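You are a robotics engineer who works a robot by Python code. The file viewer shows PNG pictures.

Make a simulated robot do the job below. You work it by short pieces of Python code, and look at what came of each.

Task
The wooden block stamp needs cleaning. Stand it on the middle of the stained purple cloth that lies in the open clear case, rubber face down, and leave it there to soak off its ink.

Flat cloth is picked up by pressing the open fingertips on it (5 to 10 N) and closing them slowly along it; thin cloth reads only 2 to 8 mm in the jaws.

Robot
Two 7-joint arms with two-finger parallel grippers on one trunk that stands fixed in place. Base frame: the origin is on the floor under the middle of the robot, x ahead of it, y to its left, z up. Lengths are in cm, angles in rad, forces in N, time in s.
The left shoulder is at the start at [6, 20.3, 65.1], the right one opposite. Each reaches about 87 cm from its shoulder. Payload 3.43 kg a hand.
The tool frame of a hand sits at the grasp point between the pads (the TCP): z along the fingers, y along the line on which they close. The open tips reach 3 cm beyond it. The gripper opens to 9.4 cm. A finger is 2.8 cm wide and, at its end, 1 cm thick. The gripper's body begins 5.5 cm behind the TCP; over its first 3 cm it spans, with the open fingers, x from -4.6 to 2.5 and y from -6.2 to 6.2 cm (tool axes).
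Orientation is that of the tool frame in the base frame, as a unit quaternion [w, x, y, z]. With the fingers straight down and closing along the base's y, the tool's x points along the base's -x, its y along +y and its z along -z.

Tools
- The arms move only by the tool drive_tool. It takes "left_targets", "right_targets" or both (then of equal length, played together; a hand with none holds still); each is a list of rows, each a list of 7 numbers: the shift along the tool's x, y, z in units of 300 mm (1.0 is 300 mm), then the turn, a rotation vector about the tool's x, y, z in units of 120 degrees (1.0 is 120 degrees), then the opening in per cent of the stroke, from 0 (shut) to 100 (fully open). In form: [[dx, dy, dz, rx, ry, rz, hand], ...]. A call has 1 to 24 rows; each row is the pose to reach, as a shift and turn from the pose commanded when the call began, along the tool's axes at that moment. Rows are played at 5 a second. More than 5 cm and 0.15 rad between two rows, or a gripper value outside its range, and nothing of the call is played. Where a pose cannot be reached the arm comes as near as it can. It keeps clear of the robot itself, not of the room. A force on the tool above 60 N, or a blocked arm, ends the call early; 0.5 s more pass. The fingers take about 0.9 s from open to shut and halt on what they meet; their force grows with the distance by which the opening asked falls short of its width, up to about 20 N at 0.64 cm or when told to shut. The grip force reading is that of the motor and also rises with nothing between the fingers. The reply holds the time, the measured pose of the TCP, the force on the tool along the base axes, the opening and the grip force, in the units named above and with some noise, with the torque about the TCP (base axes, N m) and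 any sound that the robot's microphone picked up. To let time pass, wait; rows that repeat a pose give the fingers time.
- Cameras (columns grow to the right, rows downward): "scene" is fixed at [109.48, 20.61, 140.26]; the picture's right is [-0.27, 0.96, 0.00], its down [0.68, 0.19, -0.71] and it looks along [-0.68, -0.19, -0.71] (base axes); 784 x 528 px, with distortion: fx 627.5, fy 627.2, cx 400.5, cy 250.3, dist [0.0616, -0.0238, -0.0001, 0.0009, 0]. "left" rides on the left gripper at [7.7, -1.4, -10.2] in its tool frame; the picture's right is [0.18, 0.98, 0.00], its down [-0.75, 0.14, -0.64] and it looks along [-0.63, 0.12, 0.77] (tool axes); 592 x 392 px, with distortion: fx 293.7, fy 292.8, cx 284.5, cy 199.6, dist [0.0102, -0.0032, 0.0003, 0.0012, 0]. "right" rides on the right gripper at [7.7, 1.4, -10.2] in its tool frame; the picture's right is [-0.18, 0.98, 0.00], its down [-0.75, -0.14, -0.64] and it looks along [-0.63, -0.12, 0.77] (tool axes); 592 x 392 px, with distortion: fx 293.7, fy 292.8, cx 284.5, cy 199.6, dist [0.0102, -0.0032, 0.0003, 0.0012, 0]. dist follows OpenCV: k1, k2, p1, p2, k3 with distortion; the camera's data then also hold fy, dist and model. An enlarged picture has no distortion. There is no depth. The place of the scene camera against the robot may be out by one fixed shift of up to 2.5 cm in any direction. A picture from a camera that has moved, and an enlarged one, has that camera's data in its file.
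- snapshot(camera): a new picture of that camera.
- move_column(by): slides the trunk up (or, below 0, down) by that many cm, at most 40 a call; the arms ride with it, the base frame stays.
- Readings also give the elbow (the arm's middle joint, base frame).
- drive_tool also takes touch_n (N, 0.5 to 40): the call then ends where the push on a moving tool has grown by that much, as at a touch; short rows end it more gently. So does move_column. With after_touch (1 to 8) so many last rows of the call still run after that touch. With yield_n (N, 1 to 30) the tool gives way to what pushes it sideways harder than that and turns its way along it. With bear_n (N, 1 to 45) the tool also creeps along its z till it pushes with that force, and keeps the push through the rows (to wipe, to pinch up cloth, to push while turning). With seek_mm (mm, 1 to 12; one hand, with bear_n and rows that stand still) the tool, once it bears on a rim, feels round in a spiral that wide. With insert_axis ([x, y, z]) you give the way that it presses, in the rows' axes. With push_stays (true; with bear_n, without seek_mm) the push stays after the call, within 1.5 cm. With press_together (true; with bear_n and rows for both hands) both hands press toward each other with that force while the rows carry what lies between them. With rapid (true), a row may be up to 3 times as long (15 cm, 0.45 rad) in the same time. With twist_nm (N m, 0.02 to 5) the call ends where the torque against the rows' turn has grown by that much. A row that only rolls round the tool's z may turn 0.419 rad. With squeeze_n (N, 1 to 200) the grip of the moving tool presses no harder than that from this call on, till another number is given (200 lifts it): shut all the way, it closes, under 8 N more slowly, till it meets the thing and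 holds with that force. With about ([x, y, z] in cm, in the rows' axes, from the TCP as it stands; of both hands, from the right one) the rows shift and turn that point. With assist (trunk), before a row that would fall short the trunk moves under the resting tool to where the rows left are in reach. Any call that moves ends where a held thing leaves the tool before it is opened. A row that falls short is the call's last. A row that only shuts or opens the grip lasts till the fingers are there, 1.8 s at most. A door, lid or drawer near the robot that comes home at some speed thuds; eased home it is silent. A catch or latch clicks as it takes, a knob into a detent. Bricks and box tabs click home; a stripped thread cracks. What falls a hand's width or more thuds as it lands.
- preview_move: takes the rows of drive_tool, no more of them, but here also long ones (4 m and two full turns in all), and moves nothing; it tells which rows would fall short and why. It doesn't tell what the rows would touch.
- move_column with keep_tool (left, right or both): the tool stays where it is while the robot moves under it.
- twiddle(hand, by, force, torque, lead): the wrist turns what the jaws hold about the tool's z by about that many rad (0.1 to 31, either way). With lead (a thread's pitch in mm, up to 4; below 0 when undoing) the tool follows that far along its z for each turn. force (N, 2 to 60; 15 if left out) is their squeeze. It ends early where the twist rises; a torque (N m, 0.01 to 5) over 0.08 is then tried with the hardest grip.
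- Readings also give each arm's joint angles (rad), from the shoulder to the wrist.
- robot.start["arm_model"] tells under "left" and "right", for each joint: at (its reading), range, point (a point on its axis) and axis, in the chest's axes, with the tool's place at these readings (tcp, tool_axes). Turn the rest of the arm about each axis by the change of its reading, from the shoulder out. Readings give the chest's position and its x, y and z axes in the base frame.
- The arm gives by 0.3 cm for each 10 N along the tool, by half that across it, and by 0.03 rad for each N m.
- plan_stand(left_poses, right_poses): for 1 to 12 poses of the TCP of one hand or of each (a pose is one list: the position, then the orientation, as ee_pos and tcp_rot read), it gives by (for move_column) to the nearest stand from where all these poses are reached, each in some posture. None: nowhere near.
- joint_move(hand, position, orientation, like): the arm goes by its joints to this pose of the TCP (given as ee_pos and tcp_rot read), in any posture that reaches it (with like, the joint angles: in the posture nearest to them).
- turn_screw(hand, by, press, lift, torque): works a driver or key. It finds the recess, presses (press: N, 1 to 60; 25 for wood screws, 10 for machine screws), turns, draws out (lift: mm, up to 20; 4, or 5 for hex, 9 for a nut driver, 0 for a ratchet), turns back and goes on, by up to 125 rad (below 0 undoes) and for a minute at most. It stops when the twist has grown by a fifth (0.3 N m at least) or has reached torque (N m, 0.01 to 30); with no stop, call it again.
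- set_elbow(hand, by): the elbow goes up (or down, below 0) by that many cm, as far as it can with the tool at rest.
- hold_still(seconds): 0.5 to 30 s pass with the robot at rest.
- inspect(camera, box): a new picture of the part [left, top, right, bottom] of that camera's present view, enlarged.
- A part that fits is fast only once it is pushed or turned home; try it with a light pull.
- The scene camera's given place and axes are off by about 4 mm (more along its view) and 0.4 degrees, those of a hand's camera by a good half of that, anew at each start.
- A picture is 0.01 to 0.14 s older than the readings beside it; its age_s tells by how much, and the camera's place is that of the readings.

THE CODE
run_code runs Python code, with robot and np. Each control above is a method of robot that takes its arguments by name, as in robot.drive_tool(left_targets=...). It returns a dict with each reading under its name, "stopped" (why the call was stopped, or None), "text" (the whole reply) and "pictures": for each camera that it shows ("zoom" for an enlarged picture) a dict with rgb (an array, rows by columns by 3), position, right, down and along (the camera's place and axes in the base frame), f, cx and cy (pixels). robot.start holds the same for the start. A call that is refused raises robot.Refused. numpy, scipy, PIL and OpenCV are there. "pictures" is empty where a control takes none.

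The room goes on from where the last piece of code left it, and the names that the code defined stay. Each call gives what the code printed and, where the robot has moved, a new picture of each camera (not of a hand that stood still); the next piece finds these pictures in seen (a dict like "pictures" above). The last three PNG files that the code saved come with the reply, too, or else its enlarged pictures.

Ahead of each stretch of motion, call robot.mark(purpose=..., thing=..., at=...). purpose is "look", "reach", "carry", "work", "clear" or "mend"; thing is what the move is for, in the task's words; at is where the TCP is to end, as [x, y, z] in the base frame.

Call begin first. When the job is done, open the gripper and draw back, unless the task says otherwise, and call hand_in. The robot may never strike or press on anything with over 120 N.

Request:
begin()

```text
The code runs in /workdir/runs/start0.
time: 0.0
left_ee_pos: [35.18, 14.95, 93.49]
left_tcp_rot: [-0.001, 0.0, 1.0, -0.001]
left_contact_force: [-0.4, 0.1, -0.4]
left_moment: [0.0, 0.01, 0.01]
left_gripper_width: 9.4
left_finger_force: 0.1
left_joint angles: [-0.574, 0.068, 0.075, 1.293, -0.309, 1.981, 0.555]
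left_elbow: [10.92, 28.5, 98.24]
right_ee_pos: [29.96, -8.83, 93.38]
right_tcp_rot: [-0.001, 0.001, 1.0, 0.0]
right_contact_force: [-0.3, 0.6, 0.3]
right_moment: [-0.01, -0.01, -0.05]
right_gripper_width: 9.42
right_finger_force: 0.1
right_joint angles: [-0.614, 0.059, 0.26, 1.377, -0.257, 1.97, 0.81]
right_elbow: [10.01, -28.48, 98.71]
trunk travel left (down, up): [-20.6, 4.4]
chest position: [0.01, -0.05, 64.91]
chest axes: [[1.0, -0.0002, -0.0014], [0.0002, 1.0, -0.0001], [0.0014, 0.0001, 1.0]]
at 0 s; pictures: scene, right, left
```

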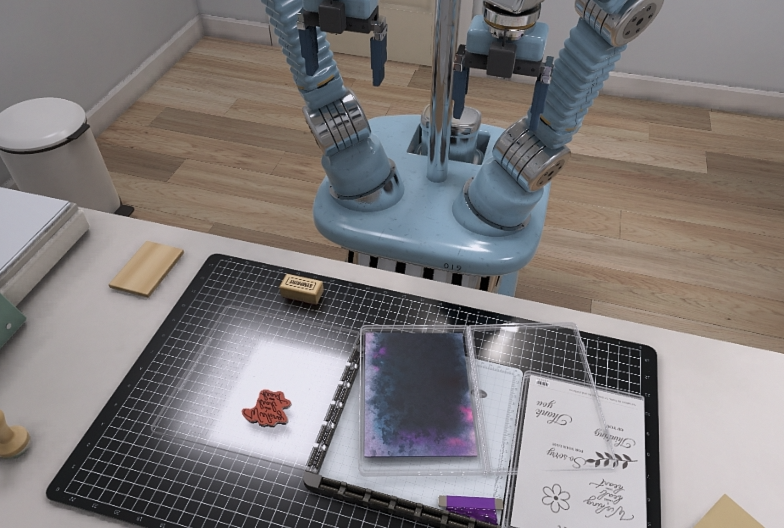

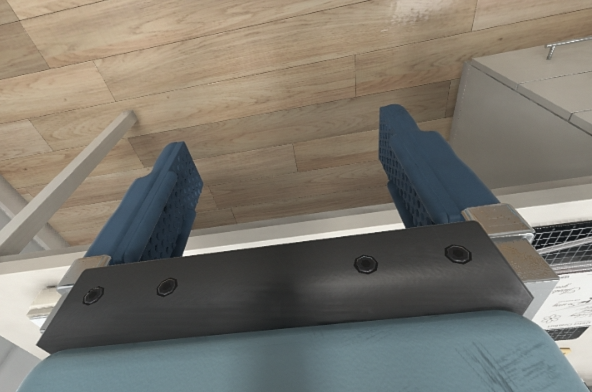

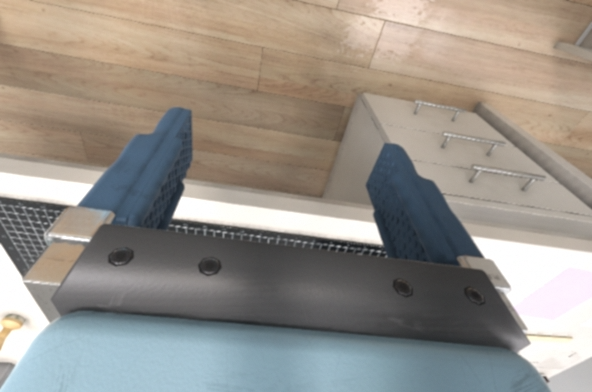

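```python
from PIL import Image
import cv2
print(robot.start.keys())
for k,v in robot.start['pictures'].items():
    print(k,{a:b for a,b in v.items() if a!='rgb'})
r=robot.inspect(camera='scene',box=[260,255,350,320])
r2=robot.inspect(camera='scene',box=[300,300,660,528])
r3=robot.inspect(camera='scene',box=[0,200,330,470])
print(robot.start['arm_model'])
```

```text
dict_keys(['stopped', 'text', 'time', 'left_ee_pos', 'left_tcp_rot', 'left_contact_force', 'left_moment', 'left_gripper_width', 'left_finger_force', 'left_joint angles', 'left_elbow', 'right_ee_pos', 'right_tcp_rot', 'right_contact_force', 'right_moment', 'right_gripper_width', 'right_finger_force', 'right_joint angles', 'right_elbow', 'trunk travel left (down, up)', 'chest position', 'chest axes', 'pictures', 'arm_model'])
scene {'position': array([109.48,  20.61, 140.26]), 'right': array([-0.2687,  0.9632,  0.    ]), 'down': array([ 0.6829,  0.1905, -0.7053]), 'along': array([-0.6793, -0.1895, -0.709 ]), 'f': 627.5, 'cx': 400.5, 'cy': 250.3, 'fy': 627.2, 'dist': array([ 0.0616, -0.0238, -0.0001,  0.0009,  0.    ]), 'model': 'radial', 'age_s': 0.101}
right {'position': array([ 22.36,  -7.49, 103.64]), 'right': array([0.1844, 0.9828, 0.0013]), 'down': array([ 0.7541, -0.1424,  0.6411]), 'along': array([ 0.6304, -0.1172, -0.7674]), 'f': 293.7, 'cx': 284.5, 'cy': 199.6, 'fy': 292.8, 'dist': array([ 0.0102, -0.0032,  0.0003,  0.0012,  0.    ]), 'model': 'radial', 'age_s': 0.07}
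left {'position': array([ 27.42,  13.74, 103.58]), 'right': array([-1.858e-01,  9.826e-01, -4.000e-04]), 'down': array([0.7529, 0.1427, 0.6424]), 'along': array([ 0.6313,  0.1191, -0.7663]), 'f': 293.7, 'cx': 284.5, 'cy': 199.6, 'fy': 292.8, 'dist': array([ 0.0102, -0.0032,  0.0003,  0.0012,  0.    ]), 'model': 'radial', 'age_s': 0.079}
{'left': {'at': [-0.57404, 0.06789, 0.07557, 1.29277, -0.30805, 1.98025, 0.55432], 'range': [[-2.25147, 2.25147], [-1.46608, 2.05949], [-2.56563, 2.56563], [0.03491, 2.56563], [-2.86234, 2.86234], [-2.00713, 2.00713], [-3.00197, 3.00197]], 'point': [[5.93, 14.72, -15.09], [5.91, 20.27, 0.12], [6.48, 23.44, 9.9], [10.72, 28.67, 33.25], [18.01, 25.44, 40.49], [34.8, 15.03, 49.1], [34.81, 15.03, 42.1]], 'axis': [[-0.0014, 0.3428, 0.9394], [0.5434, 0.7889, -0.2871], [-0.0557, -0.3074, -0.95], [0.605, 0.7465, -0.277], [-0.7791, 0.4831, -0.3996], [0.5267, 0.8501, 0.0011], [-0.002, 0.0, 1.0]], 'slides': [False, False, False, False, False, False, False], 'tcp': [34.84, 15.03, 28.6], 'tool_axes': [[-1.0, 0.0003, -0.002], [0.0003, 1.0, 0.0001], [0.002, 0.0, -1.0]]}, 'right': {'at': [-0.61523, 0.05899, 0.26058, 1.37672, -0.25621, 1.9696, 0.80931], 'range': [[-2.25147, 2.25147], [-1.46608, 2.05949], [-2.56563, 2.56563], [0.03491, 2.56563], [-2.86234, 2.86234], [-2.00713, 2.00713], [-3.00197, 3.00197]], 'point': [[5.93, -14.74, -15.09], [5.91, -20.29, 0.11], [6.39, -23.49, 9.89], [9.84, -28.24, 33.47], [16.01, -23.12, 40.67], [29.71, -8.77, 49.06], [29.71, -8.76, 42.06]], 'axis': [[0.0014, 0.343, -0.9393], [-0.5775, 0.7671, 0.2793], [0.0468, -0.3105, 0.9494], [-0.768, 0.5966, 0.233], [0.6358, 0.6663, 0.3896], [-0.7233, 0.6905, -0.0004], [0.0013, 0.0007, -1.0]], 'slides': [False, False, False, False, False, False, False], 'tcp': [29.73, -8.76, 28.56],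 'tool_axes': [[-1.0, 0.0008, -0.0013], [0.0008, 1.0, 0.0007], [0.0013, 0.0007, -1.0]]}}
at 0 s; pictures: 002_zoom.png, 003_zoom.png, 004_zoom.png
```

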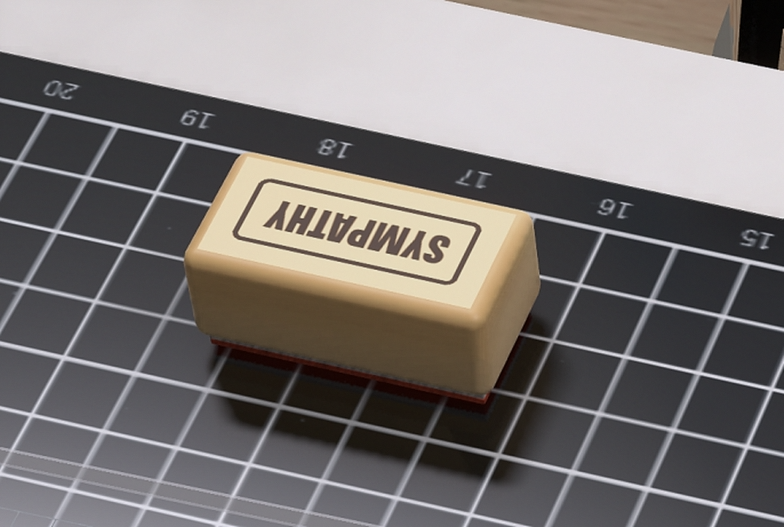

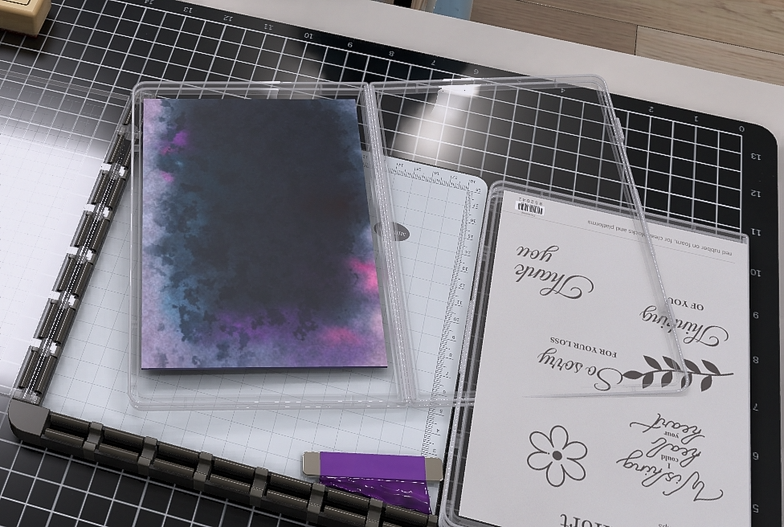

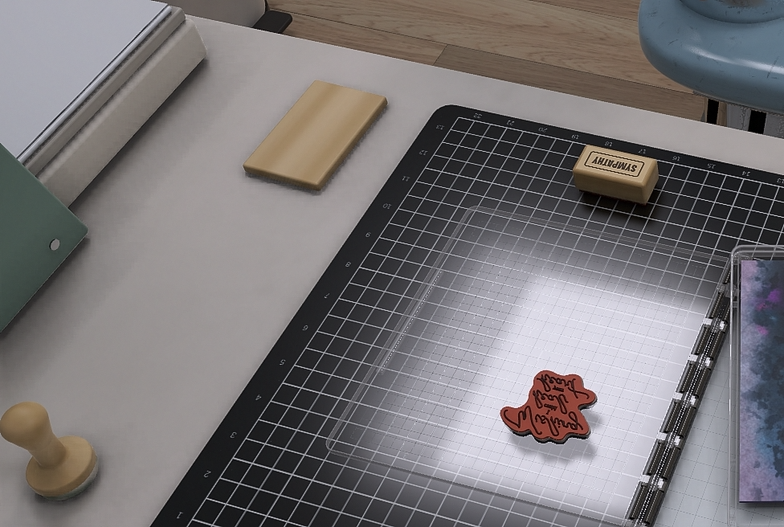

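```python
Z1=r['pictures']['zoom'];Z2=r2['pictures']['zoom'];Z3=r3['pictures']['zoom']
print({a:b for a,b in Z1.items() if a!='rgb'})
S=robot.start['pictures']['scene']
def ray(c,u,v):
    fx=c['f'];fy=c.get('fy',fx)
    if 'dist' in c and c['dist'] is not None:
        K=np.array([[fx,0,c['cx']],[0,fy,c['cy']],[0,0,1]])
        x,y=cv2.undistortPoints(np.array([[[u,v]]],float),K,np.array(c['dist']))[0,0]
    else: x,y=(u-c['cx'])/fx,(v-c['cy'])/fy
    d=np.array(c['along'])+x*np.array(c['right'])+y*np.array(c['down'])
    return np.array(c['position'],float),d/np.linalg.norm(d)
def hit(c,u,v,z):
    p,d=ray(c,u,v);return p+d*(z-p[2])/d[2]
def proj(c,P):
    q=np.array(P)-np.array(c['position'])
    x,y,z=q@c['right'],q@c['down'],q@c['along']
    x/=z;y/=z
    if 'dist' in c and c['dist'] is not None:
        k1,k2,p1,p2,k3=c['dist'];r2=x*x+y*y
        s=1+k1*r2+k2*r2*r2
        x,y=x*s+2*p1*x*y+p2*(r2+2*x*x),y*s+p1*(r2+2*y*y)+2*p2*x*y
    return np.array([c['f']*x+c['cx'],c.get('fy',c['f'])*y+c['cy']])
for z in (70,72,75,78):
    a=hit(Z1,48,113,z);b=hit(Z1,747,265,z)
    print(z,a,b,np.linalg.norm(a-b), hit(Z3,456,117,z),hit(Z2,742,137,z),np.linalg.norm(hit(Z3,456,117,z)-hit(Z2,742,137,z)))
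a=robot.inspect(camera='scene',box=[95,230,200,305])
b=robot.inspect(camera='scene',box=[0,395,100,470])
c=robot.inspect(camera='scene',box=[340,310,500,490])
Z4=c['pictures']['zoom']
```

```text
{'position': array([109.48,  20.61, 140.26]), 'right': array([-0.2687,  0.9632,  0.    ]), 'down': array([ 0.6829,  0.1905, -0.7053]), 'along': array([-0.6793, -0.1895, -0.709 ]), 'f': 5091.7, 'cx': 1165.5, 'cy': -38.5, 'age_s': 0.101}
70 [ 51.73016441 -17.43027491  70.        ] [51.80543111 -3.46166208 70.        ] 13.968815601999506 [ 51.68168064 -24.63231026  70.        ] [51.95065557 38.18910038 70.        ] 62.821986455892635
72 [ 53.37405384 -16.3474319   72.        ] [53.44717802 -2.7764454  72.        ] 13.571183504020583 [ 53.32695019 -23.34445628  72.        ] [53.58826856 37.68869901 72.        ] 61.03371470935428
75 [ 55.83988798 -14.72316738  75.        ] [55.90979839 -1.74862037 75.        ] 12.974735357052205 [ 55.79485452 -21.41267531  75.        ] [56.04468805 36.93809694 75.        ] 58.35130708954673
78 [ 58.30572212 -13.09890287  78.        ] [58.37241875 -0.72079535 78.        ] 12.378287210083817 [ 58.26275885 -19.48089434  78.        ] [58.50110754 36.18749487 78.        ] 55.66889946973919
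at 0 s; pictures: 005_zoom.png, 006_zoom.png, 007_zoom.png
```

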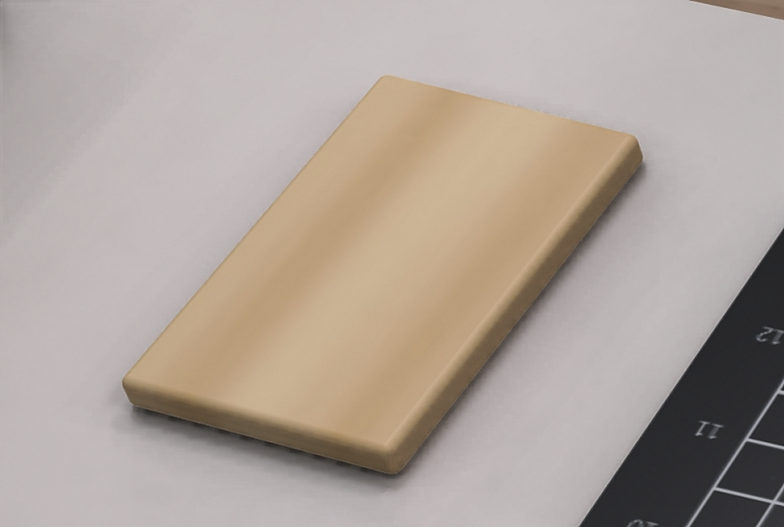

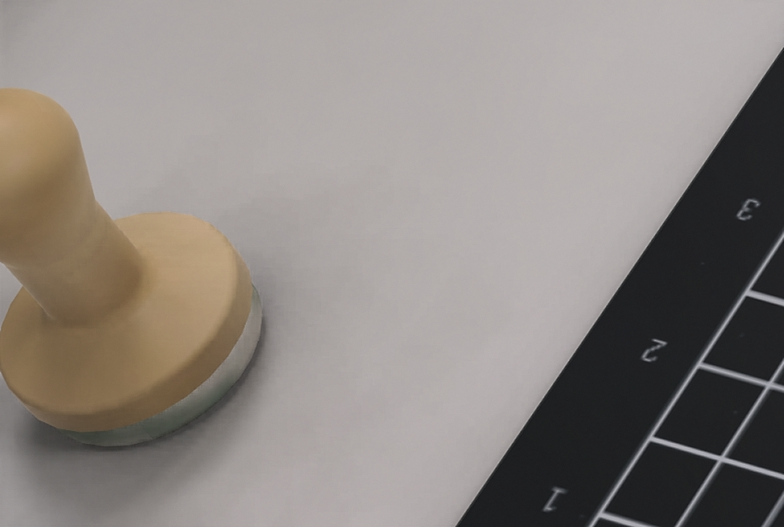

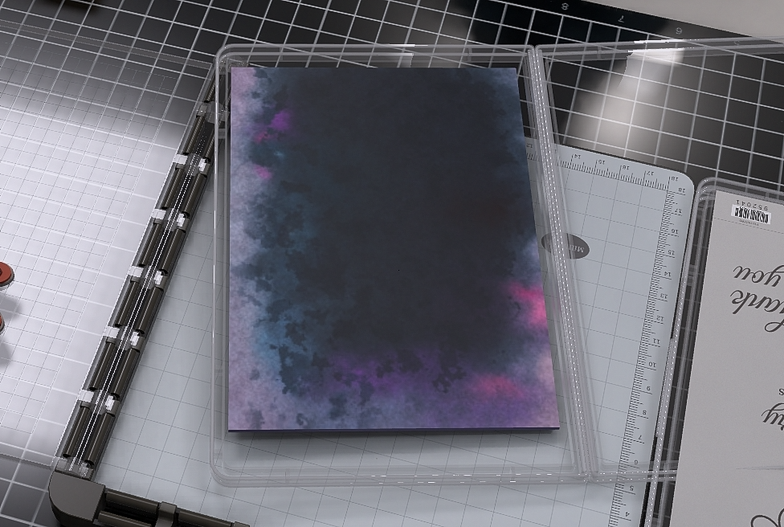

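```python
np.set_printoptions(precision=2,suppress=True)
print('rubber bottom', hit(Z1,211,344,76.3),hit(Z1,487,406,76.3),hit(Z1,531,318,76.3))
for z in (78.5,78.8,79.1):
    P=[hit(Z1,*p,z) for p in [(247,155),(518,214),(472,309),(197,250)]]
    print(z,P,np.mean(P,0))
for z in (77,77.5,78,78.5):
    P=np.array([hit(Z4,*p,z) for p in [(232,68),(516,68),(559,427),(229,430)]])
    print(z,P.tolist().__repr__()[:0],P.mean(0),np.linalg.norm(P-np.roll(P,1,0),axis=1), np.degrees(np.arctan2(*(P[3]-P[0])[[1,0]])))
for h in ('left','right'):
    p=np.array(robot.start[h+'_ee_pos'])
    print(h,[proj(S,p+[0,s*5.2,-3]) for s in (-1,1)])
ZR=robot.inspect(camera='scene',box=[280,0,415,100])['pictures']['zoom']
ZL=robot.inspect(camera='scene',box=[435,40,570,140])['pictures']['zoom']
for h,Zz in (('left',ZL),('right',ZR)):
    p=np.array(robot.start[h+'_ee_pos']);im=Zz['rgb'].copy()
    for s in (-1,1):
        for d in ([0,s*4.7,-3],[0,s*5.7,-3],[0,s*4.7,0],[1.4,s*4.7,0],[-1.4,s*4.7,0]):
            u=proj(Zz,p+d);cv2.circle(im,tuple(int(round(x)) for x in u),3,(255,0,0),-1)
    Image.fromarray(im).save(h+'_cal.png')
```

```text
rubber bottom [60.99 -9.25 76.3 ] [61.02 -4.39 76.3 ] [59.05 -4.37 76.3 ]
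78.5 [array([58.71, -9.27, 78.5 ]), array([58.74, -4.5 , 78.5 ]), array([60.86, -4.49, 78.5 ]), array([60.87, -9.23, 78.5 ])] [59.79 -6.87 78.5 ]
78.8 [array([58.96, -9.13, 78.8 ]), array([58.98, -4.38, 78.8 ]), array([61.09, -4.37, 78.8 ]), array([61.11, -9.09, 78.8 ])] [60.03 -6.74 78.8 ]
79.1 [array([59.2 , -8.98, 79.1 ]), array([59.23, -4.26, 79.1 ]), array([61.33, -4.24, 79.1 ]), array([61.34, -8.94, 79.1 ])] [60.28 -6.61 79.1 ]
77  [70.33 11.68 77.  ] [16.4  12.08 16.28 11.99] 17.43825635225497
77.5  [70.64 11.76 77.5 ] [16.27 11.98 16.15 11.89] 17.438256352254953
78  [70.95 11.83 78.  ] [16.14 11.89 16.02 11.8 ] 17.43825635225495
78.5  [71.26 11.9  78.5 ] [16.01 11.79 15.89 11.7 ] 17.438256352254975
left [array([468.67, 123.41]), array([544.03, 134.78])]
right [array([321.69,  81.3 ]), array([387.26,  91.23])]
at 0 s; pictures: left_cal.png, right_cal.png
```

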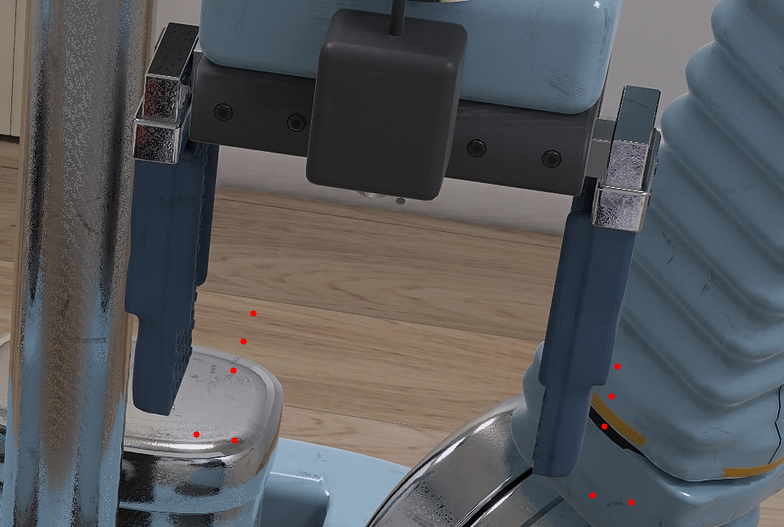

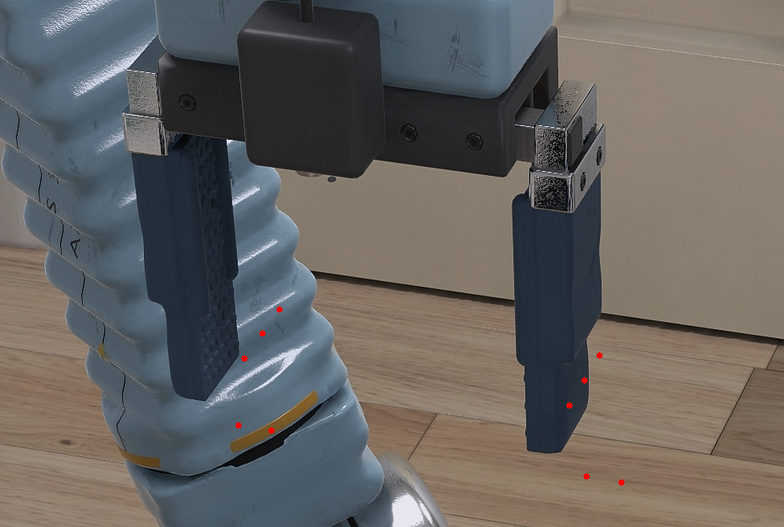

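```python
from scipy.optimize import least_squares
from scipy.spatial.transform import Rotation as R, Slerp
def shifted(c,s):
    d=dict(c);d['position']=np.array(c['position'])+s;return d
pl=np.array(robot.start['left_ee_pos']);pr=np.array(robot.start['right_ee_pos'])
obs=[(ZL,pl,-1,(152,413)),(ZL,pl,1,(553,475)),(ZR,pr,-1,(187,399)),(ZR,pr,1,(541,452))]
def res(x): return np.concatenate([proj(shifted(c,x[:3]),p+[0.9,s*x[3],-3])-u for c,p,s,u in obs])
o=least_squares(res,[0,0,0,5.15]);print(o.x,o.fun)
def Rq(q): return R.from_quat([q[1],q[2],q[3],q[0]])
def qR(r_): q=r_.as_quat();return [q[3],q[0],q[1],q[2]]
DOWN=Rq([0,0,1,0])
def ori(tilt,yaw): return R.from_euler('z',yaw,degrees=True)*R.from_euler('y',-tilt,degrees=True)*DOWN
def row(p0,R0,p,R1,g):
    return list(R0.inv().apply(np.array(p)-p0)/30)+list((R0.inv()*R1).as_rotvec()/np.radians(120))+[g]
Rr=Rq(robot.start['right_tcp_rot']);Rl=Rq(robot.start['left_tcp_rot'])
for t in (25,35,45):
  for h,p0,R0 in (('right',pr,Rr),('left',pl,Rl)):
    za=ori(t,0).apply([0,0,1]);yaw=17 if h=='right' else 0;zb=ori(t,yaw).apply([0,0,1])
    g=np.array([60.5,-5.5,77.5])-1.8*za;pp=np.array([71.3,13,79])-1.8*zb
    rows=[row(p0,R0,g,ori(t,0),100),row(p0,R0,pp+[0,0,4],ori(t,yaw),100),row(p0,R0,pp,ori(t,yaw),100)]
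    print(t,h,robot.preview_move(**{h+'_targets':rows})['text'])
```

```text
[-0.04  1.55 -1.1   5.22] [-0.07 -1.36  0.85 -1.5   0.02  1.98 -0.87  1.14]
25 right right hand would fall short: row 2, 3 (row 2: the arm is stretched; short by 10.1 cm and 0.14 rad; no clear posture reaches the last pose from here; with assist the robot looks for a place from which the rows are in reach)
25 left left hand would fall short: row 2 (row 2: the arm is stretched; short by 3.4 cm and 0.0 rad; another posture of the arm reaches the last pose; with assist the robot looks for a place from which the rows are in reach)
35 right right hand would fall short: row 2, 3 (row 2: the arm is stretched; short by 5.4 cm and 0.07 rad; no clear posture reaches the last pose from here; it does with the tool turned by [0.401, -0.262, 0.209] rad about the base axes; with assist the robot looks for a place from which the rows are in reach)
35 left every row is in reach
45 right right hand would fall short: row 2 (row 2: the arm is stretched; short by 0.7 cm and 0.017 rad; another posture of the arm reaches the last pose; with assist the robot looks for a place from which the rows are in reach)
45 left every row is in reach
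at 0 s; pictures: scene
```

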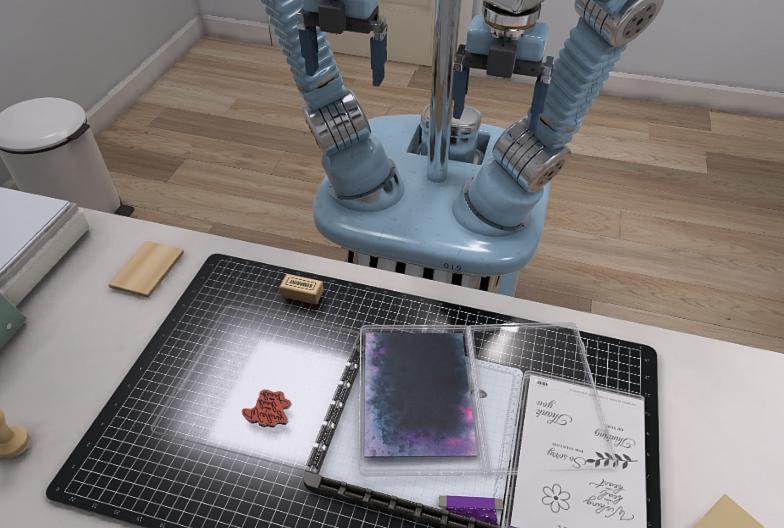

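```python
SH=o.x[:3]
RG=ori(35,0);zg=RG.apply([0,0,1])
G=np.array([60.5,-5.2,76.4])-3*zg
PRE=G-6*zg
def bez(pts,s):
    pts=[np.array(p,float) for p in pts]
    while len(pts)>1: pts=[a*(1-s)+b*s for a,b in zip(pts,pts[1:])]
    return pts[0]
def path(pts,R0,R1,g0,g1,n):
    sl=Slerp([0,1],R.concatenate([R0,R1]));rows=[]
    for i in range(1,n+1):
        t=i/n;s=t*t*(3-2*t)
        rows.append([float(x) for x in row(np.array(pts[0]),R0,bez(pts,s),sl(s),g0+(g1-g0)*s)])
    return rows
rows=path([pl,[50,9,92],PRE],Rl,RG,100,88,16)
pv=robot.preview_move(left_targets=rows)['text'];print(pv)
if 'every row' in pv:
    robot.mark(purpose='reach',thing='wooden block stamp',at=G.tolist())
    m=robot.drive_tool(left_targets=rows);print(m['text'])
    cur=PRE.copy()
```

```text
every row is in reach
time: 4.5
left_ee_pos: [55.08, -5.17, 83.95]
left_tcp_rot: [0.301, -0.001, 0.954, 0.0]
left_contact_force: [0.4, 0.6, -0.3]
left_moment: [0.04, 0.0, 0.0]
left_gripper_width: 8.23
left_finger_force: 0.0
left_joint angles: [-0.738, 0.515, 0.054, 1.272, -0.737, 1.197, 0.895]
left_elbow: [20.54, 17.02, 96.09]
right_ee_pos: [30.02, -8.78, 93.34]
right_tcp_rot: [-0.001, 0.001, 1.0, 0.0]
right_contact_force: [0.8, -0.1, 1.0]
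right_moment: [0.0, -0.04, -0.02]
right_gripper_width: 9.42
right_finger_force: 0.0
right_joint angles: [-0.614, 0.058, 0.26, 1.379, -0.255, 1.969, 0.81]
right_elbow: [10.06, -28.25, 98.61]
left joints allow a turn about the tool's z of: [4.014, -2.269]
trunk travel left (down, up): [-20.6, 4.4]
chest position: [0.04, -0.1, 64.91]
chest axes: [[1.0, 0.0, -0.0018], [0.0, 1.0, 0.0005], [0.0018, -0.0005, 1.0]]
at 5 s; pictures: scene, left
```

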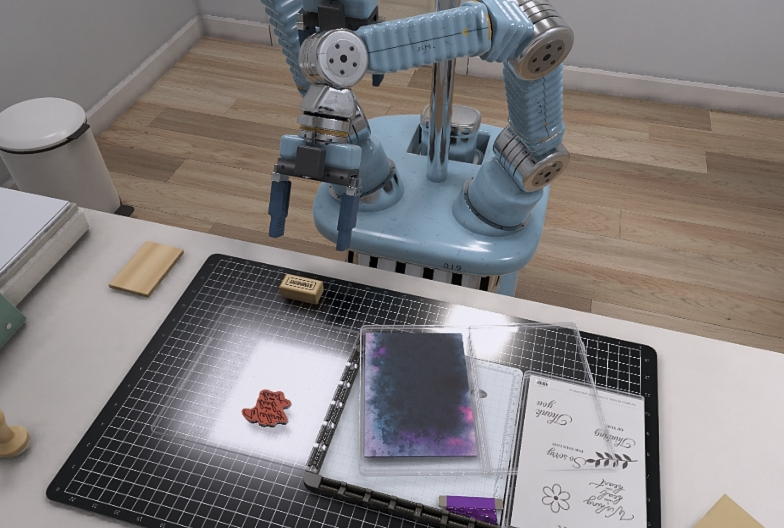

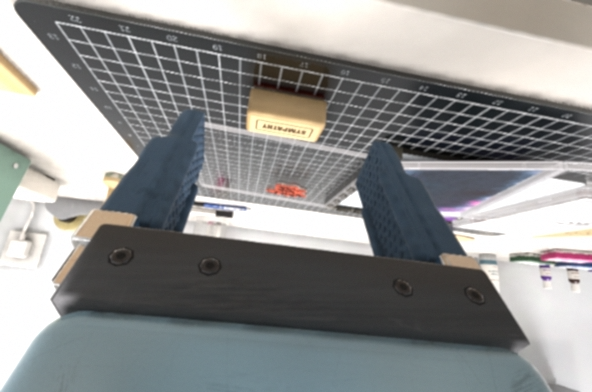

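```python
H0=seen['left']
H1=robot.inspect(camera='left',box=[200,40,380,160])['pictures']['zoom']
H2=robot.inspect(camera='left',box=[385,135,555,245])['pictures']['zoom']
H3=robot.inspect(camera='left',box=[20,0,230,140])['pictures']['zoom']
print({a:b for a,b in H1.items() if a!='rgb'})
for n,h in (('h1',H1),('h2',H2),('h3',H3)):
    print(h['rgb'].shape)
    Image.fromarray(cv2.resize(h['rgb'],None,fx=2,fy=2,interpolation=cv2.INTER_CUBIC)).save(n+'.png')
```

```text
{'position': array([42.94, -6.51, 87.99]), 'right': array([-0.15,  0.98, -0.11]), 'down': array([0.25, 0.14, 0.96]), 'along': array([ 0.96,  0.12, -0.27]), 'f': 960.0, 'cx': 278.3, 'cy': 522.1, 'age_s': 0.089}
(393, 592, 3)
(393, 592, 3)
(393, 592, 3)
at 5 s; pictures: h1.png, h2.png, h3.png
```

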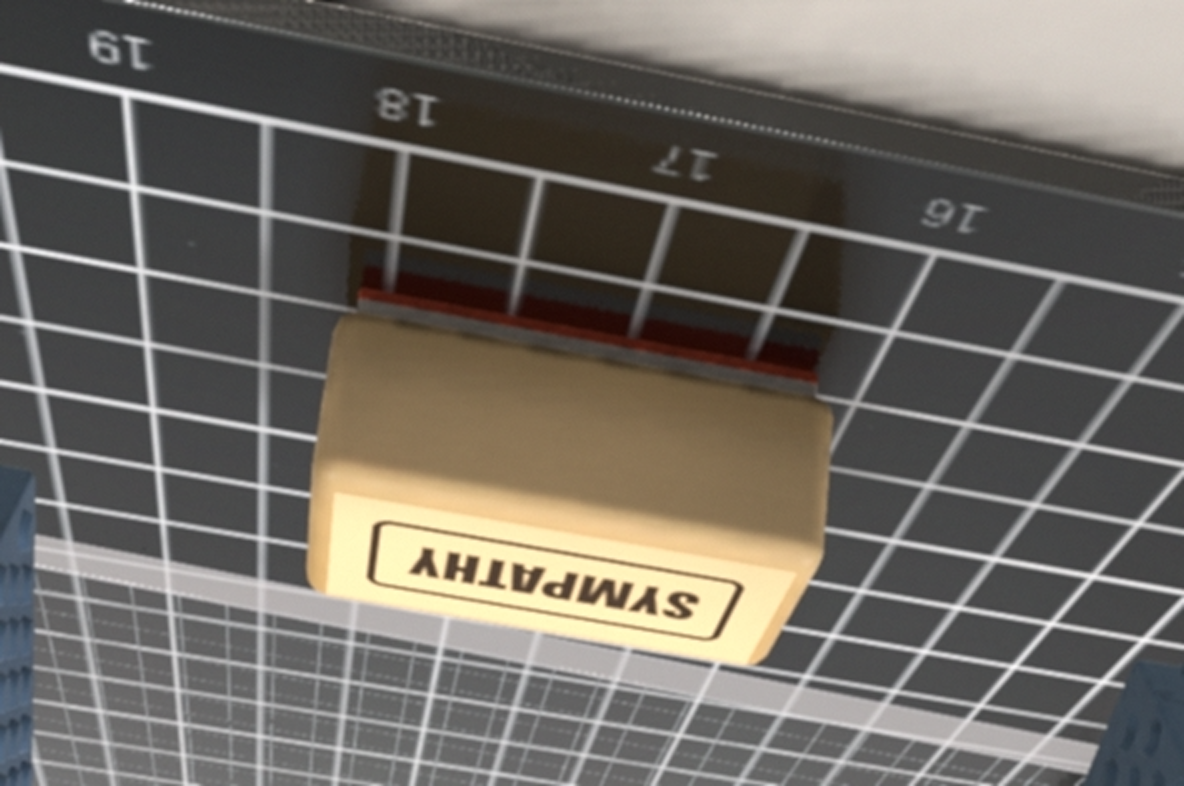

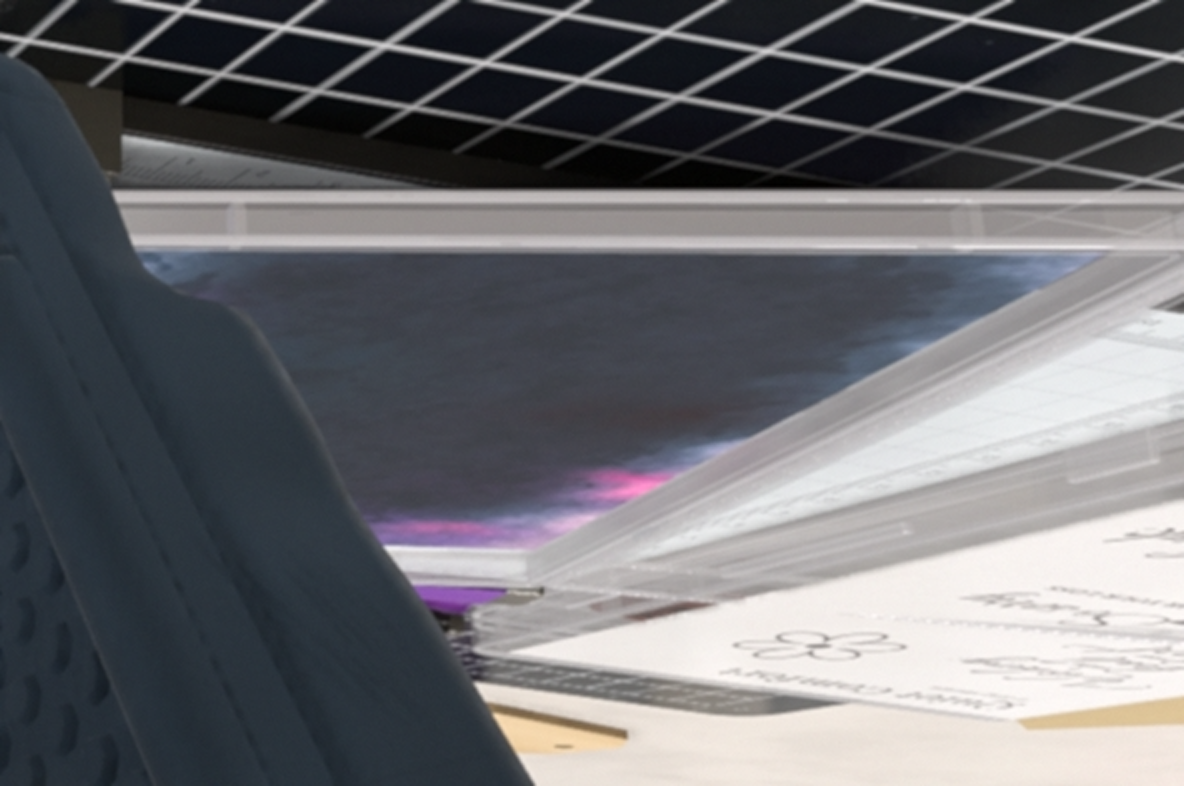

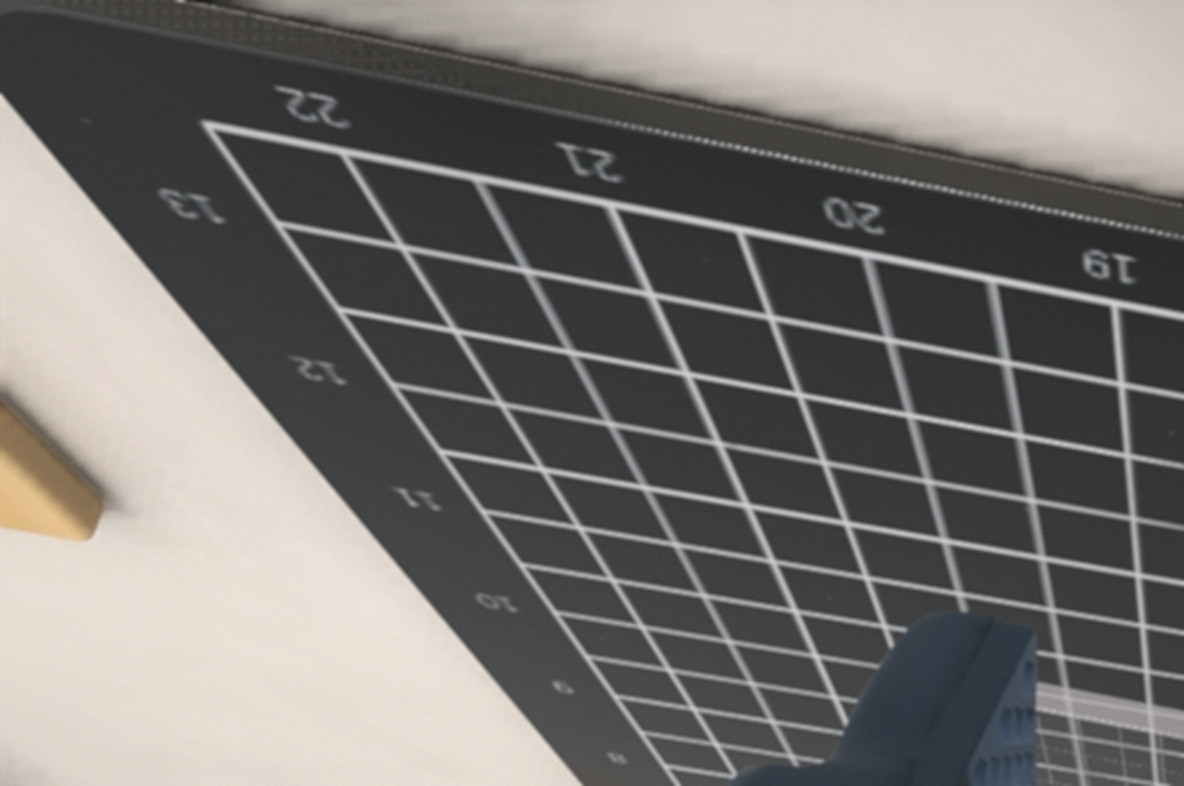

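```python
def tri(obs):
    A=np.zeros((3,3));b=np.zeros(3);rs=[]
    for c,u in obs:
        p,d=ray(c,*u);M=np.eye(3)-np.outer(d,d);A+=M;b+=M@p;rs.append((M,p))
    X=np.linalg.solve(A,b);return X,[round(float(np.linalg.norm(M@(X-p))),2) for M,p in rs]
h=lambda u,v:((u-.5)/2,(v-.5)/2)
pairs={'l1':(Z1,(247,155),H1,h(335,492)),'l2':(Z1,(518,214),H1,h(796,571)),'l3':(Z1,(472,309),H1,h(746,662)),'l4':(Z1,(197,250),H1,h(327,593)),
'g19':(Z1,(184,141),H1,h(127,94)),'g16':(Z1,(603,232),H1,h(935,253)),'g15':(Z1,(747,265),H1,h(1183,300)),'g20':(Z1,(48,112),H3,h(868,256)),'corner':(Z3,(456,117),H3,h(205,124)),
'flower':(Z2,(557,455),H2,h(818,646)),'pink':(Z4,(535,305),H2,h(635,486)),'pink2':(Z4,(490,385),H2,h(440,527))}
T={}
for k,(a,ua,b,ub) in pairs.items():
    T[k],e=tri([(shifted(a,SH),ua),(b,ub)]);print(k,T[k],e)
print(np.mean([T['l%d'%i] for i in (1,2,3,4)],0),np.linalg.norm(T['corner']-T['g15'])/7.5)
print('rubber',hit(H1,*h(360,288),T['g16'][2]),hit(H1,*h(817,370),T['g16'][2]))
print([proj(H1,np.array(m['left_ee_pos'])+Rq(m['left_tcp_rot']).apply([x,s*4.115,3]))*2 for s in (-1,1) for x in (0.9,1.4)])
ZF=robot.inspect(camera='scene',box=[235,170,395,320])['pictures']['zoom']
im=ZF['rgb'].copy()
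for s in (-1,1):
    for x in (-.9,.9):
        u=proj(shifted(ZF,SH),np.array(m['left_ee_pos'])+Rq(m['left_tcp_rot']).apply([x,s*4.115,3]));cv2.circle(im,tuple(int(round(x)) for x in u),2,(255,0,0),-1)
Image.fromarray(im).save('zf.png')
```

```text
l1 [59.44 -7.21 78.33] [0.05, 0.05]
l2 [59.43 -2.61 78.29] [0.02, 0.02]
l3 [61.5  -2.6  78.26] [0.01, 0.01]
l4 [61.54 -7.2  78.29] [0.04, 0.04]
g19 [57.51 -9.46 75.99] [0.08, 0.08]
g16 [57.5  -2.03 75.95] [0.01, 0.01]
g15 [57.53  0.45 75.89] [0.04, 0.04]
g20 [ 57.53 -11.94  75.99] [0.1, 0.1]
corner [ 57.6  -18.28  75.98] [0.2, 0.2]
flower [79.41 29.61 77.18] [0.15, 0.15]
pink [72.48 19.57 76.94] [0.11, 0.11]
pink2 [76.08 18.66 76.94] [0.06, 0.06]
[60.48 -4.91 78.29] 2.4968889292359733
rubber [59.58 -7.23 75.95] [59.51 -2.56 75.95]
[array([ 15.25, 520.94]), array([ 15.58, 456.45]), array([1081.29,  701.46]), array([1104.42,  645.05])]
at 5 s; pictures: zf.png
```

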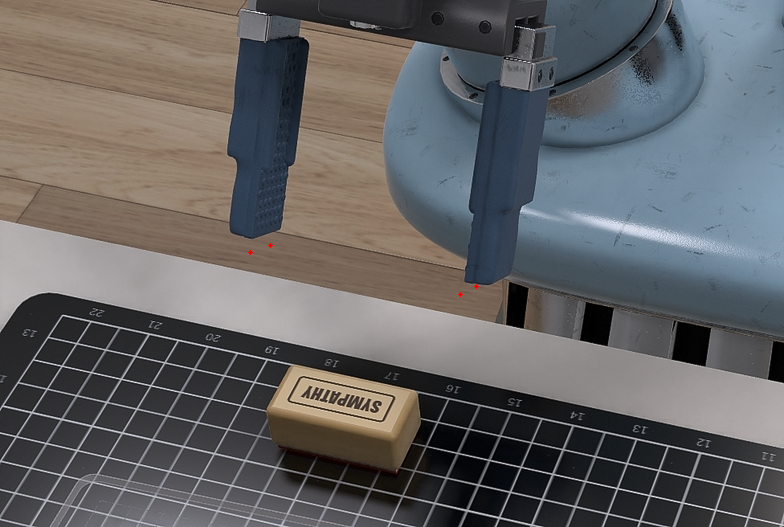

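```python
pm=np.array(m['left_ee_pos']);Rm=Rq(m['left_tcp_rot'])
def res2(x):
    s=x[:3];w=x[4];out=[]
    out+=list(np.concatenate([proj(shifted(c,s),p+[w,sg*x[3],-3])-u for c,p,sg,u in obs])/37*0.5)
    for sg,u in ((-1,(248,238)),(1,(466,283))):
        out+=list((proj(shifted(ZF,s),pm+Rm.apply([-w,sg*4.2,3]))-u)/26)
    for k,(a,ua,b,ub) in pairs.items():
        if k[0] in 'lg':
            p1,d1=ray(shifted(a,s),*ua);p2,d2=ray(b,*ub);n=np.cross(d1,d2);out.append(0.5*(p1-p2)@n/np.linalg.norm(n))
    return np.array(out)
o2=least_squares(res2,list(SH)+[5.2,1.2]);print(o2.x,o2.fun)
SH2=o2.x[:3]
for k,(a,ua,b,ub) in pairs.items():
    T[k],e=tri([(shifted(a,SH2),ua),(b,ub)]);print(k,T[k],e)
ST=np.mean([T['l%d'%i] for i in (1,2,3,4)],0)
print(ST,np.linalg.norm(T['corner']-T['g15'])/7.5)
for z in (76.6,76.9,77.2):
    print(np.mean([hit(shifted(Z4,SH2),*p,z) for p in [(232,68),(516,68),(559,427),(229,430)]],0))
print('rim',hit(shifted(Z4,SH2),220,47,77.4),hit(shifted(Z4,SH2),535,47,77.4))
```

```text
[ 0.72  1.7  -1.01  5.24  1.31] [-0.06 -0.09 -0.04 -0.09 -0.01 -0.02 -0.02 -0.04  0.02  0.08 -0.15 -0.
  0.06  0.03  0.03  0.04  0.08  0.07  0.05  0.07]
l1 [59.9  -7.23 78.06] [0.06, 0.06]
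l2 [59.89 -2.55 78.03] [0.03, 0.03]
l3 [61.99 -2.54 78.02] [0.03, 0.03]
l4 [62.02 -7.22 78.04] [0.04, 0.04]
g19 [57.92 -9.54 75.65] [0.08, 0.08]
g16 [57.91 -1.97 75.64] [0.07, 0.07]
g15 [57.92  0.54 75.59] [0.05, 0.05]
g20 [ 57.93 -12.06  75.65] [0.07, 0.07]
corner [ 57.96 -18.49  75.65] [0.13, 0.13]
flower [79.91 29.91 77.  ] [0.0, 0.0]
pink [72.96 19.82 76.75] [0.03, 0.03]
pink2 [76.61 18.9  76.76] [0.07, 0.07]
[60.95 -4.89 78.04] 2.537966894606477
[71.43 13.47 76.6 ]
[71.61 13.52 76.9 ]
[71.8  13.56 77.2 ]
rim [64.97  4.7  77.4 ] [61.42 17.45 77.4 ]
at 5 s; pictures: none, as the robot has not moved
```

```python
G=np.array([61.4,-4.89,76.92])-3*zg
rows=path([pm,G-2.5*zg,G],Rm,RG,88,78,8)
robot.mark(purpose='reach',thing='wooden block stamp',at=G.tolist())
m=robot.drive_tool(left_targets=rows,touch_n=6);print(m['stopped'],m['left_ee_pos'],G,m['left_contact_force'])
if not m['stopped'] and np.linalg.norm(np.array(m['left_ee_pos'])-G)<0.4:
    m=robot.drive_tool(left_targets=[[0,0,0,0,0,0,0]],squeeze_n=15)
print(m['text'])
ZG=robot.inspect(camera='scene',box=[245,230,365,320])['pictures']['zoom']
HG=robot.inspect(camera='left',box=[180,60,400,210])['pictures']['zoom']
```

```text
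None [59.63, -4.85, 79.33] [59.68 -4.89 79.38] [0.7, -0.3, -0.1]
time: 9.0
left_ee_pos: [59.82, -4.75, 79.31]
left_tcp_rot: [0.3, 0.001, 0.954, 0.003]
left_contact_force: [0.7, -0.5, 1.0]
left_mean force: [0.03, -0.2, 0.3]
left_moment: [0.01, -0.03, -0.03]
left_gripper_width: 5.12
left_finger_force: 13.4
left_joint angles: [-0.667, 0.613, 0.033, 1.241, -0.74, 1.094, 0.864]
left_elbow: [23.74, 15.71, 94.54]
right_ee_pos: [30.02, -8.79, 93.34]
right_tcp_rot: [-0.002, 0.001, 1.0, 0.0]
right_contact_force: [0.2, -0.5, 0.0]
right_mean force: [-0.05, 0.23, -0.05]
right_moment: [-0.01, 0.0, 0.03]
right_gripper_width: 9.42
right_finger_force: 0.1
right_joint angles: [-0.616, 0.058, 0.26, 1.379, -0.255, 1.97, 0.81]
right_elbow: [9.84, -28.59, 98.36]
left joints allow a turn about the tool's z of: [4.014, -2.443]
trunk travel left (down, up): [-20.6, 4.4]
chest position: [0.05, -0.1, 64.9]
chest axes: [[1.0, 0.0, -0.002], [0.0, 1.0, 0.0006], [0.002, -0.0006, 1.0]]
at 9 s; pictures: scene, left, 026_zoom.png, 027_zoom.png
```

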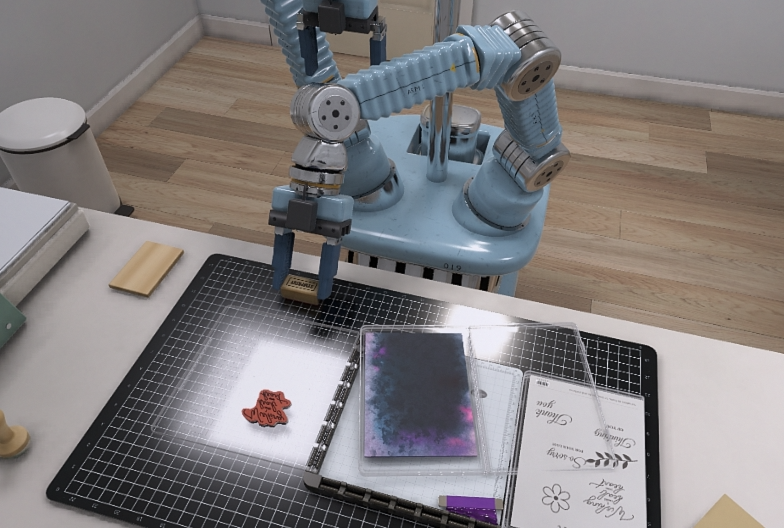

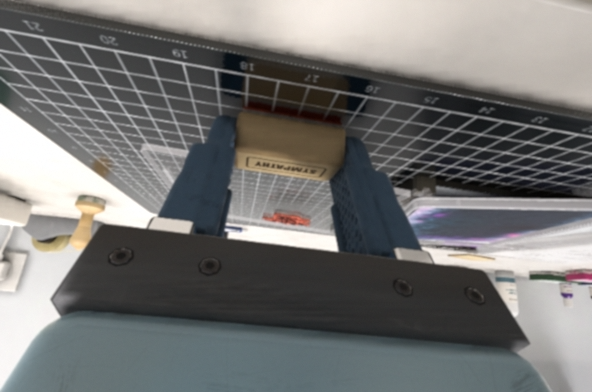

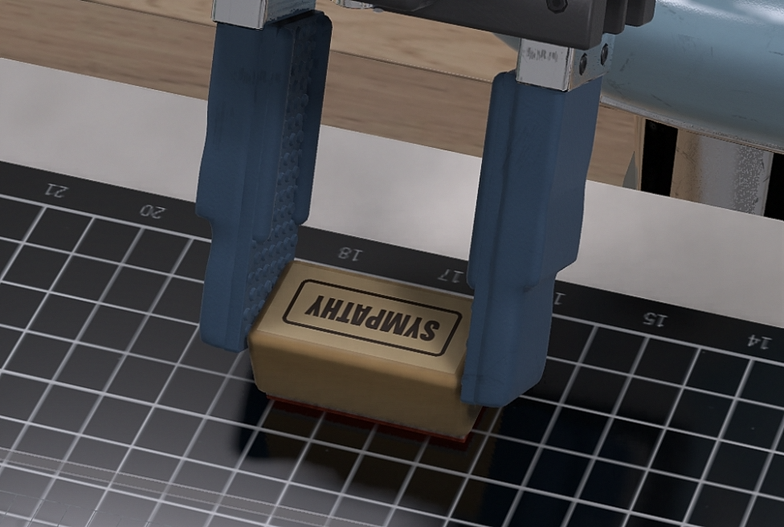

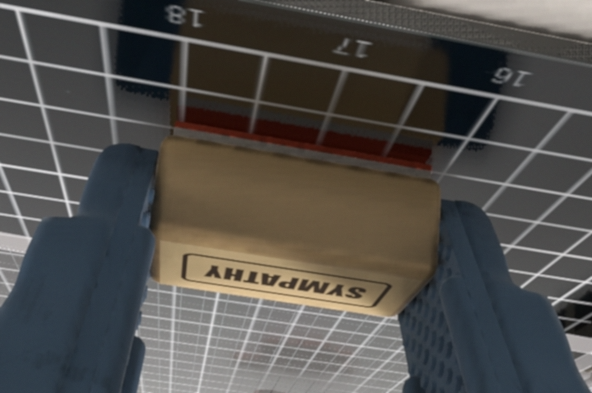

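```python
p0=np.array(m['left_ee_pos'])
PL=np.array([70.37,13.53,80.43])
pts=[p0,p0+[0,0,8],PL+[-2,-2,6],PL+[0,0,1.3]]
rows=path(pts,RG,RG,0,0,18)
for s in (.1,.2,.3,.4,.5,.6,.8): print(bez(pts,s))
pv=robot.preview_move(left_targets=rows)['text'];print(pv)
if 'every row' in pv:
    robot.mark(purpose='carry',thing='wooden block stamp',at=PL.tolist())
    m=robot.drive_tool(left_targets=rows);print(m['text'])
    ZC=robot.inspect(camera='scene',box=[340,310,500,490])['pictures']['zoom']
    HC=robot.inspect(camera='left',box=[180,60,400,210])['pictures']['zoom']
```

```text
[60.06 -4.29 81.45]
[60.73 -3.04 83.08]
[61.72 -1.18 84.25]
[62.96  1.11 84.97]
[64.34  3.64 85.28]
[65.79  6.23 85.21]
[68.5  10.86 84.05]
every row is in reach
time: 13.1
left_ee_pos: [70.41, 13.51, 81.66]
left_tcp_rot: [0.301, 0.002, 0.954, 0.003]
left_contact_force: [0.0, -0.3, -0.4]
left_moment: [-0.02, 0.02, -0.02]
left_gripper_width: 5.12
left_finger_force: 13.2
left_joint angles: [-0.305, 0.654, 0.056, 0.904, -0.576, 1.122, 0.356]
left_elbow: [28.72, 22.13, 91.17]
right_ee_pos: [30.02, -8.74, 93.35]
right_tcp_rot: [-0.002, 0.001, 1.0, 0.0]
right_contact_force: [-0.5, -0.1, -0.5]
right_moment: [0.02, 0.01, -0.02]
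right_gripper_width: 9.42
right_finger_force: 0.1
right_joint angles: [-0.616, 0.058, 0.26, 1.379, -0.255, 1.97, 0.81]
right_elbow: [9.84, -28.59, 98.36]
left joints allow a turn about the tool's z of: [3.491, -2.793]
trunk travel left (down, up): [-20.6, 4.4]
chest position: [0.12, 0.01, 64.77]
chest axes: [[1.0, 0.0, -0.0023], [0.0, 1.0, 0.0001], [0.0023, -0.0001, 1.0]]
at 13 s; pictures: scene, left, 031_zoom.png, 032_zoom.png
```

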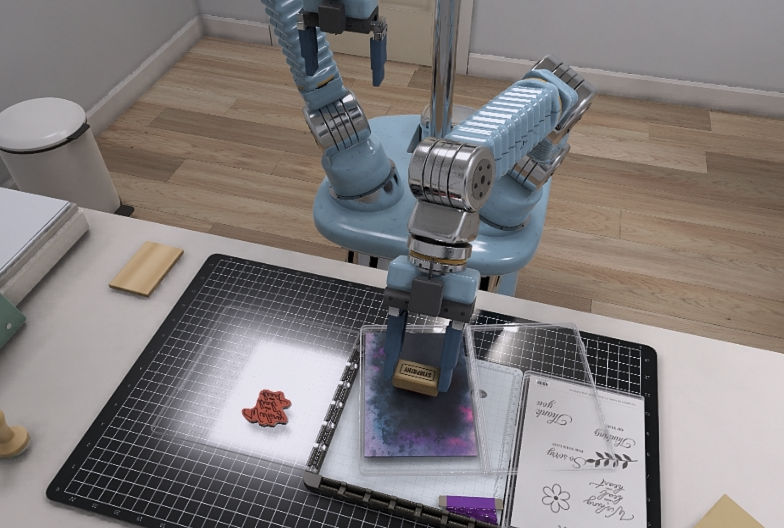

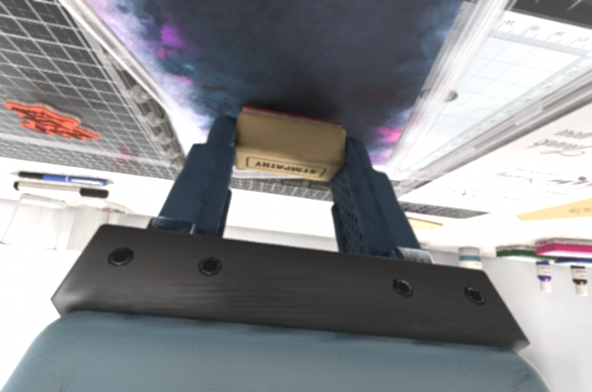

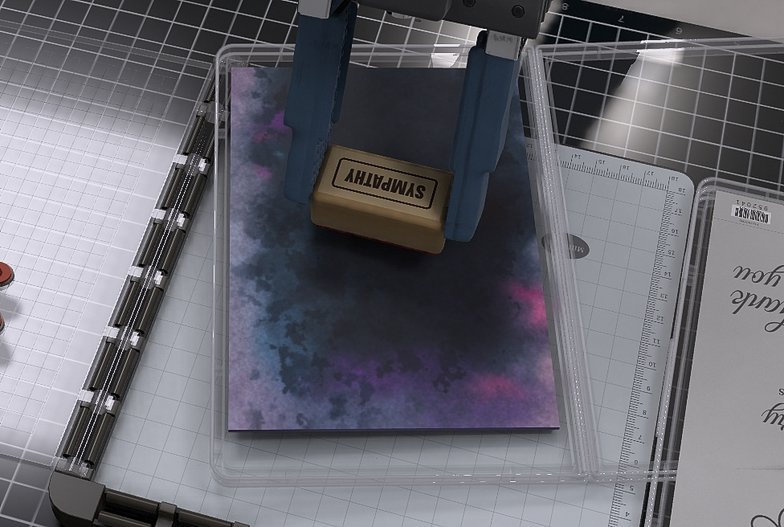

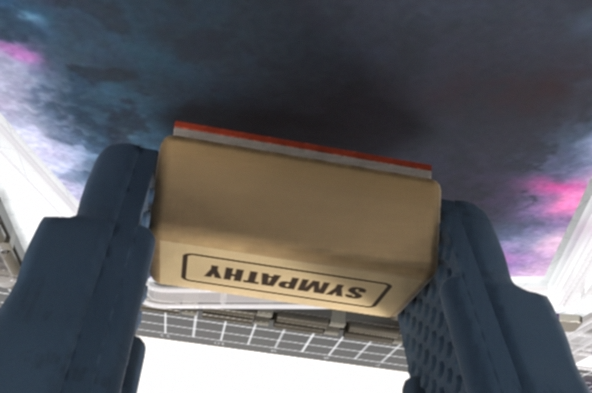

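```python
print(tri([(shifted(Z4,SH2),(280,122)),(seen['left'],(170,37))]),tri([(shifted(Z4,SH2),(263,174)),(seen['left'],(185,81))]))
p0=np.array(m['left_ee_pos'])
dz=[.25,.5,.75,.95,1.1,1.2,1.3,1.4,1.5,1.6,1.7,1.8]
rows=[[float(x) for x in row(p0,RG,p0-[0,0,d],RG,0)] for d in dz]
robot.mark(purpose='carry',thing='wooden block stamp',at=PL.tolist())
m=robot.drive_tool(left_targets=rows,touch_n=2.5);print(m['text'])
ZC=robot.inspect(camera='scene',box=[365,345,470,420])['pictures']['zoom']
HC=robot.inspect(camera='left',box=[180,60,400,210])['pictures']['zoom']
```

```text
(array([67.86,  8.26, 77.21]), [0.06, 0.06]) (array([70.44,  8.35, 77.21]), [0.08, 0.08])
time: 14.9
left_ee_pos: [70.36, 13.53, 80.77]
left_tcp_rot: [0.302, 0.001, 0.953, 0.003]
left_contact_force: [0.6, 1.2, 0.8]
left_moment: [0.0, 0.01, 0.05]
left_gripper_width: 5.12
left_finger_force: 13.6
left_joint angles: [-0.298, 0.642, 0.052, 0.946, -0.578, 1.089, 0.367]
left_elbow: [28.14, 22.37, 91.35]
right_ee_pos: [30.02, -8.74, 93.34]
right_tcp_rot: [-0.002, 0.001, 1.0, 0.0]
right_contact_force: [0.1, -0.2, -0.4]
right_moment: [0.01, 0.01, 0.01]
right_gripper_width: 9.42
right_finger_force: 0.1
right_joint angles: [-0.616, 0.058, 0.26, 1.379, -0.255, 1.97, 0.81]
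right_elbow: [9.84, -28.59, 98.36]
left joints allow a turn about the tool's z of: [3.491, -3.142]
trunk travel left (down, up): [-20.6, 4.4]
chest position: [0.11, 0.01, 64.77]
chest axes: [[1.0, 0.0, -0.0022], [0.0, 1.0, 0.0], [0.0022, 0.0, 1.0]]
stopped in row 6 (left hand): the force on the tool changed by as much as was asked; the commanded pose now lies on the row's line, as far along as the tool got
at 15 s; pictures: scene, left, 035_zoom.png, 036_zoom.png
```

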